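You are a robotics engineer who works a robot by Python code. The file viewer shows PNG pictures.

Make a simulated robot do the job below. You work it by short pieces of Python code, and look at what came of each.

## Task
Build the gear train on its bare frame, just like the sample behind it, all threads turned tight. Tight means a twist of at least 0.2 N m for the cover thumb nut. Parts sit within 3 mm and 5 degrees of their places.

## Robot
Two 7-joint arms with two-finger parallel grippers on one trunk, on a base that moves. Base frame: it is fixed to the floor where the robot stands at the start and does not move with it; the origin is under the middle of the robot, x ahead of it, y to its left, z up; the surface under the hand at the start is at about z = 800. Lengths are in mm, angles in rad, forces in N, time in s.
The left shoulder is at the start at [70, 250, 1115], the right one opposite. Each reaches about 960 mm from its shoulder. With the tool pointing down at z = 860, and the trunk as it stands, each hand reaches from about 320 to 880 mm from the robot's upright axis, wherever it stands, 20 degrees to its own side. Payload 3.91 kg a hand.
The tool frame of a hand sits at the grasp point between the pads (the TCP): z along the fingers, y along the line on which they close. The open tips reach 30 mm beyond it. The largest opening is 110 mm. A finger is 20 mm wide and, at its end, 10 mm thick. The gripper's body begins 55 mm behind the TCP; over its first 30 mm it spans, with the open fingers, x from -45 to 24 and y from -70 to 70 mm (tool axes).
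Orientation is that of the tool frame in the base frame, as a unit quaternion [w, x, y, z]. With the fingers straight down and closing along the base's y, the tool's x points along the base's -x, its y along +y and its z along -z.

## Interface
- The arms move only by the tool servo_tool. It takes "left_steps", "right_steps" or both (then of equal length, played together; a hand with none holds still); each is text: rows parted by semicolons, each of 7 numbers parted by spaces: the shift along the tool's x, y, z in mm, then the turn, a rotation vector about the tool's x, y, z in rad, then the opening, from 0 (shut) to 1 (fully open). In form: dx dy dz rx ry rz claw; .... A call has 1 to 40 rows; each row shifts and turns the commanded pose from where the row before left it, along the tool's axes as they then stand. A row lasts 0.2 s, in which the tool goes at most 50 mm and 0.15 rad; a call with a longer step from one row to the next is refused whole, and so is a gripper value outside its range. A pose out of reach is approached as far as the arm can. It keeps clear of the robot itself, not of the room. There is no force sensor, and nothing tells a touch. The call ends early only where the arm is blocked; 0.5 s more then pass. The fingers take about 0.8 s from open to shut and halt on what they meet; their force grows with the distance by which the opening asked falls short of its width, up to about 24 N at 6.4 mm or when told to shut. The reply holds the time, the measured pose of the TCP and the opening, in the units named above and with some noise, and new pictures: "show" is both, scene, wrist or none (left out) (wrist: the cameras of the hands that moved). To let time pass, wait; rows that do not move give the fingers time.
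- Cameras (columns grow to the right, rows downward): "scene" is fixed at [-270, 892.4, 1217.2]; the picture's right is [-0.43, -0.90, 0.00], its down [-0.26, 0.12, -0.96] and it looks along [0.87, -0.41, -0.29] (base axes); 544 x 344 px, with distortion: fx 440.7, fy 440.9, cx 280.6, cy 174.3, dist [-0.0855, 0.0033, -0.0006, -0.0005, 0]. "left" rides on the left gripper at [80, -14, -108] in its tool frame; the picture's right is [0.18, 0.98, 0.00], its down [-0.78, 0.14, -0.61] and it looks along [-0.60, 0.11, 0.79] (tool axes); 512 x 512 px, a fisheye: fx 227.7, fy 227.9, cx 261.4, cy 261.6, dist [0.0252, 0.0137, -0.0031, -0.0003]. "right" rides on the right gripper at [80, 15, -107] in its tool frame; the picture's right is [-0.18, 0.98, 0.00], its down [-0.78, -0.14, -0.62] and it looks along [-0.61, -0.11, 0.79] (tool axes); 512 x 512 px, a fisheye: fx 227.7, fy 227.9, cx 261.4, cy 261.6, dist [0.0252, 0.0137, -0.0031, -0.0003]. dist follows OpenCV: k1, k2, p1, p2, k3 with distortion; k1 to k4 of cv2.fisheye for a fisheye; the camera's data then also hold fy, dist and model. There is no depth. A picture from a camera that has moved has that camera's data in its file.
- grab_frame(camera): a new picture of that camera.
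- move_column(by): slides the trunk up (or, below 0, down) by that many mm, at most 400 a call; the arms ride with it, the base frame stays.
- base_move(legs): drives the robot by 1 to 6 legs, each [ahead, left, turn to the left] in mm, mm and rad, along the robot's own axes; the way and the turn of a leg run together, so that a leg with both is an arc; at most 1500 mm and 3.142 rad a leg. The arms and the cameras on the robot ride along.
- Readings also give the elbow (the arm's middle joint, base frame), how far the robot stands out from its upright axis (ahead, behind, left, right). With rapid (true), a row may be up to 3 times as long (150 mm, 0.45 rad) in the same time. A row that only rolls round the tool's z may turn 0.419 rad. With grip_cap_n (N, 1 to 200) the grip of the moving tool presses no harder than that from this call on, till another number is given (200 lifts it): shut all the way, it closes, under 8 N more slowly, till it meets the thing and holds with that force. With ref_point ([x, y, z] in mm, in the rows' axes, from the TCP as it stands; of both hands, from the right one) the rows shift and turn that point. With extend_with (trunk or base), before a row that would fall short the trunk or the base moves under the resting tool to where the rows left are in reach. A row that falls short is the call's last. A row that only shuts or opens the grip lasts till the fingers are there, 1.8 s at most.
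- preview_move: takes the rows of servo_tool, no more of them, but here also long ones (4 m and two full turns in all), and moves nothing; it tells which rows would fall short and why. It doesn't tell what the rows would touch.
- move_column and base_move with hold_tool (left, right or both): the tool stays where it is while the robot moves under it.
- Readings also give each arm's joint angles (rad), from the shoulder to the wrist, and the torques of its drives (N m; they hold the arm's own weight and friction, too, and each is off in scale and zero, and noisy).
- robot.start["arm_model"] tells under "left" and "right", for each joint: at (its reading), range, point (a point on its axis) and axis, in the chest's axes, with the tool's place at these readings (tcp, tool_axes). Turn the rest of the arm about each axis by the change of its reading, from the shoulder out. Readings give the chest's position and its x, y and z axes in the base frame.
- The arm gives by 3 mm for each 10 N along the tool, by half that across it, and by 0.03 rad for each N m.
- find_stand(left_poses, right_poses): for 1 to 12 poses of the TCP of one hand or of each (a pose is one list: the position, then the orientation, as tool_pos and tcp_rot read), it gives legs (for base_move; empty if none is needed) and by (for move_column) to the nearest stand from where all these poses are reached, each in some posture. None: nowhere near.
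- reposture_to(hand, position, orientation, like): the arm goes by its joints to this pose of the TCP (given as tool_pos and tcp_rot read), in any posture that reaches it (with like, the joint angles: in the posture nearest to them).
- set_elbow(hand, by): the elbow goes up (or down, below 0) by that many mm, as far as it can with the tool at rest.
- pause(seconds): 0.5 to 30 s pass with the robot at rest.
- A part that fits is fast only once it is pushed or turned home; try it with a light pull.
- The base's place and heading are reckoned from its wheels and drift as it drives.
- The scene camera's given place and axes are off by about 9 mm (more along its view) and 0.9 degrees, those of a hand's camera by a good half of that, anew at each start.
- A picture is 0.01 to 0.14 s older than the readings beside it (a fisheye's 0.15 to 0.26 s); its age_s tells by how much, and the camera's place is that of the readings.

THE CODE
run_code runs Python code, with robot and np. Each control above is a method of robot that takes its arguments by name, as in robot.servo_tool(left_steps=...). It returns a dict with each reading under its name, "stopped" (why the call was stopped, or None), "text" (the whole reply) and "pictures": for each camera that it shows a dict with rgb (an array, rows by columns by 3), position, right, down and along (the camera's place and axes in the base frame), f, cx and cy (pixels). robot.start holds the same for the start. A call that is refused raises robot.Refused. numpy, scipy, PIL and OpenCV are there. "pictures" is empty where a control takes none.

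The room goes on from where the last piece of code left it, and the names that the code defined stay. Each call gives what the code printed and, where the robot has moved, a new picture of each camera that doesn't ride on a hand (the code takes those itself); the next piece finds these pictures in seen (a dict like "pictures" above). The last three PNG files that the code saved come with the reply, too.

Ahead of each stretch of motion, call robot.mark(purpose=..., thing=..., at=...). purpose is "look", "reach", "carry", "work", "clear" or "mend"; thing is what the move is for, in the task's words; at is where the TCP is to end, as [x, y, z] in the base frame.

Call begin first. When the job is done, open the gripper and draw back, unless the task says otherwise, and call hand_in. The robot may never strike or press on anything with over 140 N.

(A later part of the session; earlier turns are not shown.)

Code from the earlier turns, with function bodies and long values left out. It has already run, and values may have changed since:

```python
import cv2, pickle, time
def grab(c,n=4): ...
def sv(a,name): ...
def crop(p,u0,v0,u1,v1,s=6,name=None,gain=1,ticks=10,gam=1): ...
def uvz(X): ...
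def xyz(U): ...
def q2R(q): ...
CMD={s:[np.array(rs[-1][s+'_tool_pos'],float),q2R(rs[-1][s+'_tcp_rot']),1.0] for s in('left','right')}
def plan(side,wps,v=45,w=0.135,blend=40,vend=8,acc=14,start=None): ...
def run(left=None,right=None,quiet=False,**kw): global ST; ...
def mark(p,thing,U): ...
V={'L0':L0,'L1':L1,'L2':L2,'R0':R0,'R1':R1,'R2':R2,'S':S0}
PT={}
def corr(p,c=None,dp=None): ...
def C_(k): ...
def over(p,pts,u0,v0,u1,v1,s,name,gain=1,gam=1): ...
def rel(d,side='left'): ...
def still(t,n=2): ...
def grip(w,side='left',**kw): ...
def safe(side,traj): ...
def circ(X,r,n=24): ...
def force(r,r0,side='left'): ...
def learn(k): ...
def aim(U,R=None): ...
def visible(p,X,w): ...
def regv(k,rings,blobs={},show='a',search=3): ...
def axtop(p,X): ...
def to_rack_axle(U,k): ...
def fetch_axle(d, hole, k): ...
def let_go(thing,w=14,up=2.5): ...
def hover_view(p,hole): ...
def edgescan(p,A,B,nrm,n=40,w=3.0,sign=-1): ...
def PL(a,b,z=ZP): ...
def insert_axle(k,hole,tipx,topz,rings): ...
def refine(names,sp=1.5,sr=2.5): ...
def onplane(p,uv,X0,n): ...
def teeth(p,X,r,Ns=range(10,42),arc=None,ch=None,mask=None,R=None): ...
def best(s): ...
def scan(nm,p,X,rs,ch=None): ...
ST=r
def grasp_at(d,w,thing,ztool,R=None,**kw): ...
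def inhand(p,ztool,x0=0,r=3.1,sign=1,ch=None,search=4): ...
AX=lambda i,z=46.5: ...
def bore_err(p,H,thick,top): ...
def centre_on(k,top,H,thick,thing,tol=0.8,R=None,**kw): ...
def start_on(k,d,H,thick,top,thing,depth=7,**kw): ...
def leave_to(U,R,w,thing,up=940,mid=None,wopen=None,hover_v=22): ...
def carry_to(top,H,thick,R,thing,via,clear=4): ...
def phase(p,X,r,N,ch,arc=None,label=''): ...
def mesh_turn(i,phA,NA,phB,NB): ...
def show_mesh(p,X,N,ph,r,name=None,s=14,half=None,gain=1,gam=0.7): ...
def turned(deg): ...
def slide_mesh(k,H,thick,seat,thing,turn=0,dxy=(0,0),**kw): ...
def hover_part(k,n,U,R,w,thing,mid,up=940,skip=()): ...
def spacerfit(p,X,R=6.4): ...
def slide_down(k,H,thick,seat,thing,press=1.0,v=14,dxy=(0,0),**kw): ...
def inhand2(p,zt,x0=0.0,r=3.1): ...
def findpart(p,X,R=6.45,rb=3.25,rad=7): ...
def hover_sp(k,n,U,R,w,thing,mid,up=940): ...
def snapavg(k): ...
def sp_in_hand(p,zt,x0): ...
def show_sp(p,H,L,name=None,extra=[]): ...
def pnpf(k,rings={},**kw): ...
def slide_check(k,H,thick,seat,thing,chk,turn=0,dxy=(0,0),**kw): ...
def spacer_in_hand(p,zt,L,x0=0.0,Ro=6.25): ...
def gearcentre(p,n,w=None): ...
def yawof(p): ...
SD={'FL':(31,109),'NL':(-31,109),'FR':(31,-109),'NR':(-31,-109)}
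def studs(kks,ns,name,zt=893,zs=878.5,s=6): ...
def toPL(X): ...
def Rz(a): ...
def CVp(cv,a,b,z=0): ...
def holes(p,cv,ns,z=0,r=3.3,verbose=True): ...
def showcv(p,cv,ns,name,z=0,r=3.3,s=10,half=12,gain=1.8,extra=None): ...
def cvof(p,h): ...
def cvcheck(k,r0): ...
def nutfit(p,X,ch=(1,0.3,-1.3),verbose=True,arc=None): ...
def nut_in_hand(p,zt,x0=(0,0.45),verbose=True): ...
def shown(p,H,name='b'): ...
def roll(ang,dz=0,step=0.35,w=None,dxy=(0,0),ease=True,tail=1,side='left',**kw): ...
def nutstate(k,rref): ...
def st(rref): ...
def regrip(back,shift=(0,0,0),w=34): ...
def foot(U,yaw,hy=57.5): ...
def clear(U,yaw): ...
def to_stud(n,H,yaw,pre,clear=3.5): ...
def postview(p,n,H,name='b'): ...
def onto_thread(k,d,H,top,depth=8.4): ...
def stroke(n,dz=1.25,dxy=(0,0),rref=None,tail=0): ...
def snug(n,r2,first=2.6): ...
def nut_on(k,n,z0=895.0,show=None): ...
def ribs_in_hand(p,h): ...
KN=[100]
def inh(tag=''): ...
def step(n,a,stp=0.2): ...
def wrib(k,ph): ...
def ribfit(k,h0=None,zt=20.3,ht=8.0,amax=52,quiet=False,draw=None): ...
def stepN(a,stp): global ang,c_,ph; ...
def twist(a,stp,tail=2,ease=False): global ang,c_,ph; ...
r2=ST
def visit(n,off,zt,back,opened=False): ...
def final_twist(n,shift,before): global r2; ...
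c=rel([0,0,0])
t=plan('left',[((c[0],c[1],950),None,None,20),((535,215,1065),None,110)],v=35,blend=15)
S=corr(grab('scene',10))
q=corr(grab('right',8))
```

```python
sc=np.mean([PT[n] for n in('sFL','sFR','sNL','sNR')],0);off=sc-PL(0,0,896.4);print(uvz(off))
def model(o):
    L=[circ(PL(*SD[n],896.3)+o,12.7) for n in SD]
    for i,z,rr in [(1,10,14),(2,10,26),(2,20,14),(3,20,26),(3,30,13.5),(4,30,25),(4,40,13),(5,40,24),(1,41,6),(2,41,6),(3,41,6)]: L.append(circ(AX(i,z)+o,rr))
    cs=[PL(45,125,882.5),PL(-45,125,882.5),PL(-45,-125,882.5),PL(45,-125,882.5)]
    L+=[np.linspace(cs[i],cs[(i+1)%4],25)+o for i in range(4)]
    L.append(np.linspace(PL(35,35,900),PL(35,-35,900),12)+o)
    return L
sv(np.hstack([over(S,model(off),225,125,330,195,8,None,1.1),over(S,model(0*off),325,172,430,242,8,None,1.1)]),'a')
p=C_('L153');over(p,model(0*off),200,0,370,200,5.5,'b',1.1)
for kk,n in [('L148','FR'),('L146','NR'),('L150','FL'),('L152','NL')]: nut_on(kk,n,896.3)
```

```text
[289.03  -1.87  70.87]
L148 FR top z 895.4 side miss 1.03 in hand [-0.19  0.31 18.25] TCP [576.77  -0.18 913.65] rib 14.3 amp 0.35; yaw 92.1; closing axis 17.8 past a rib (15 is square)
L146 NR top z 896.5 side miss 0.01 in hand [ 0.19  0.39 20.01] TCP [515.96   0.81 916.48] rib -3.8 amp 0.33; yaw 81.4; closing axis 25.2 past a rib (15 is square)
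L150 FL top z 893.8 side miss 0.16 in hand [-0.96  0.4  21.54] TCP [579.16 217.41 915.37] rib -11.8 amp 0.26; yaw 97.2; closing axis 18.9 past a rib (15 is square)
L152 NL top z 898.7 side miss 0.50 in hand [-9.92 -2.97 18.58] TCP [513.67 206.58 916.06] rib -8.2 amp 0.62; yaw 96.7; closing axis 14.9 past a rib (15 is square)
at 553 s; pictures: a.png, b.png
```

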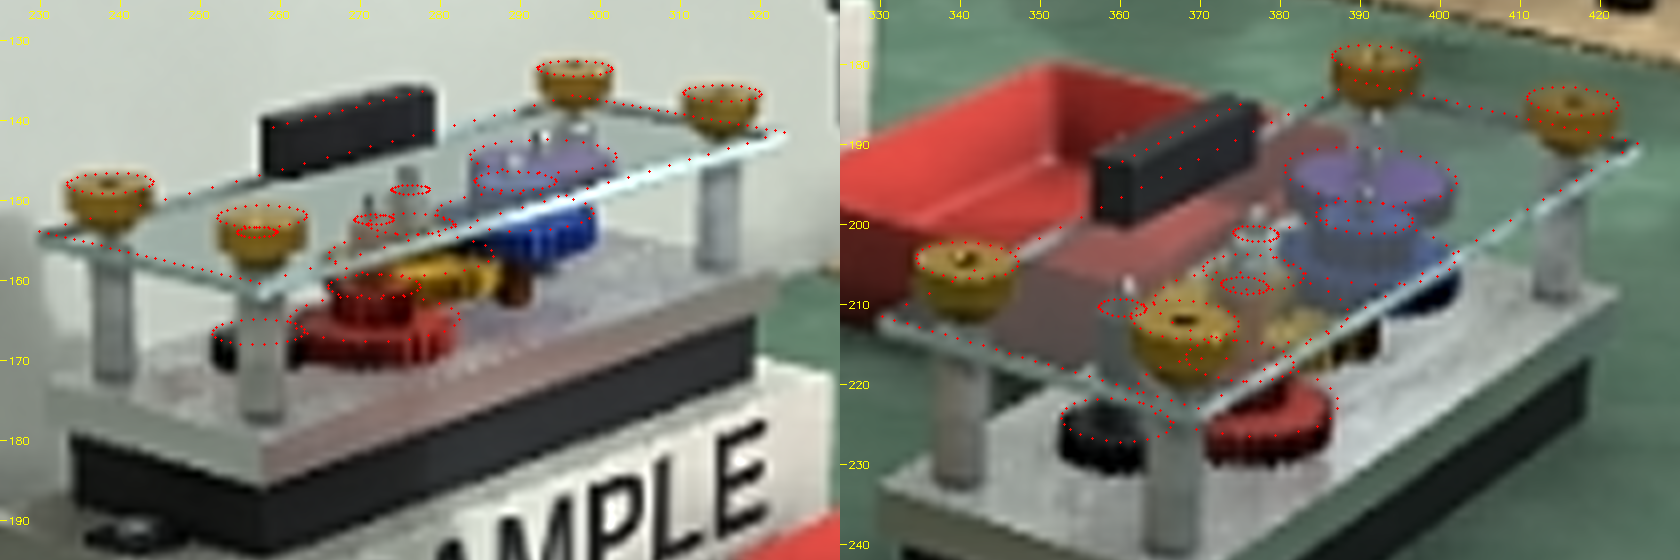

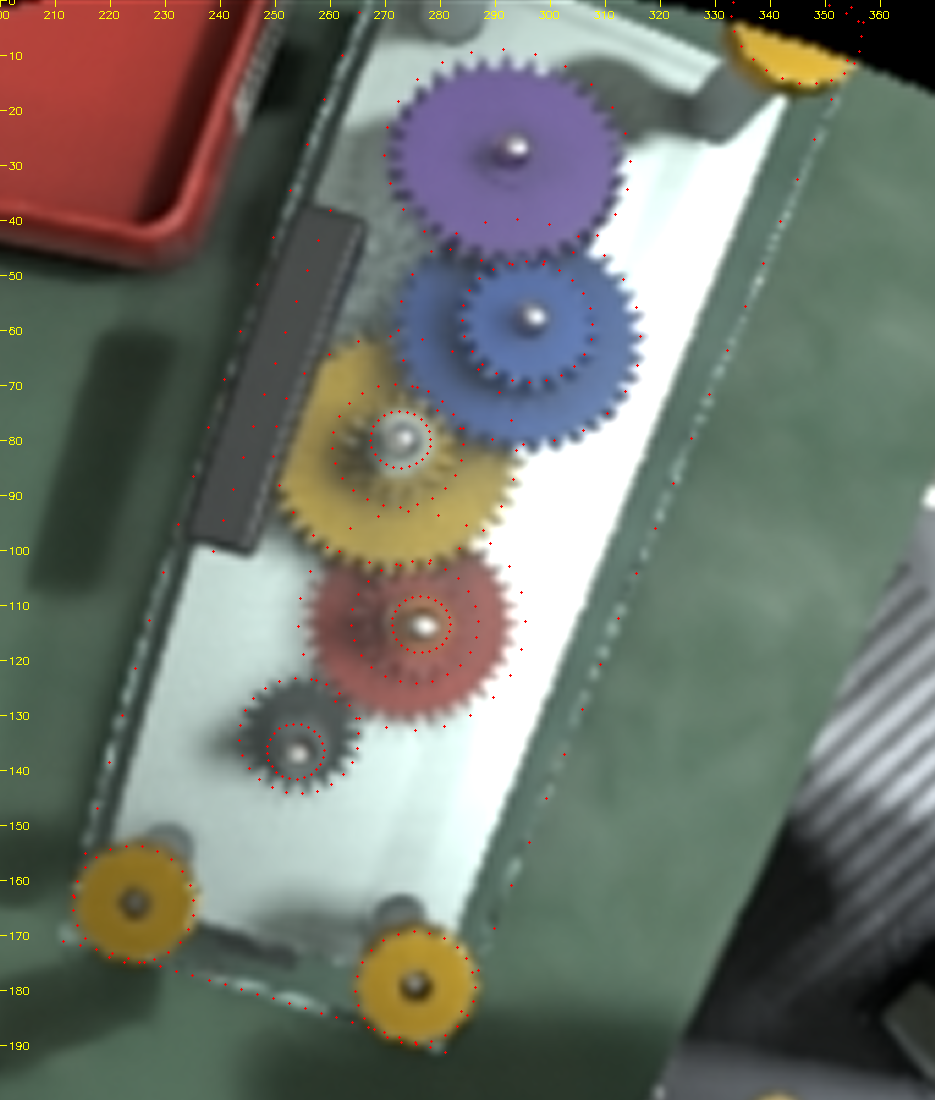

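Request:
hand_in()

```text
Handed in.
```

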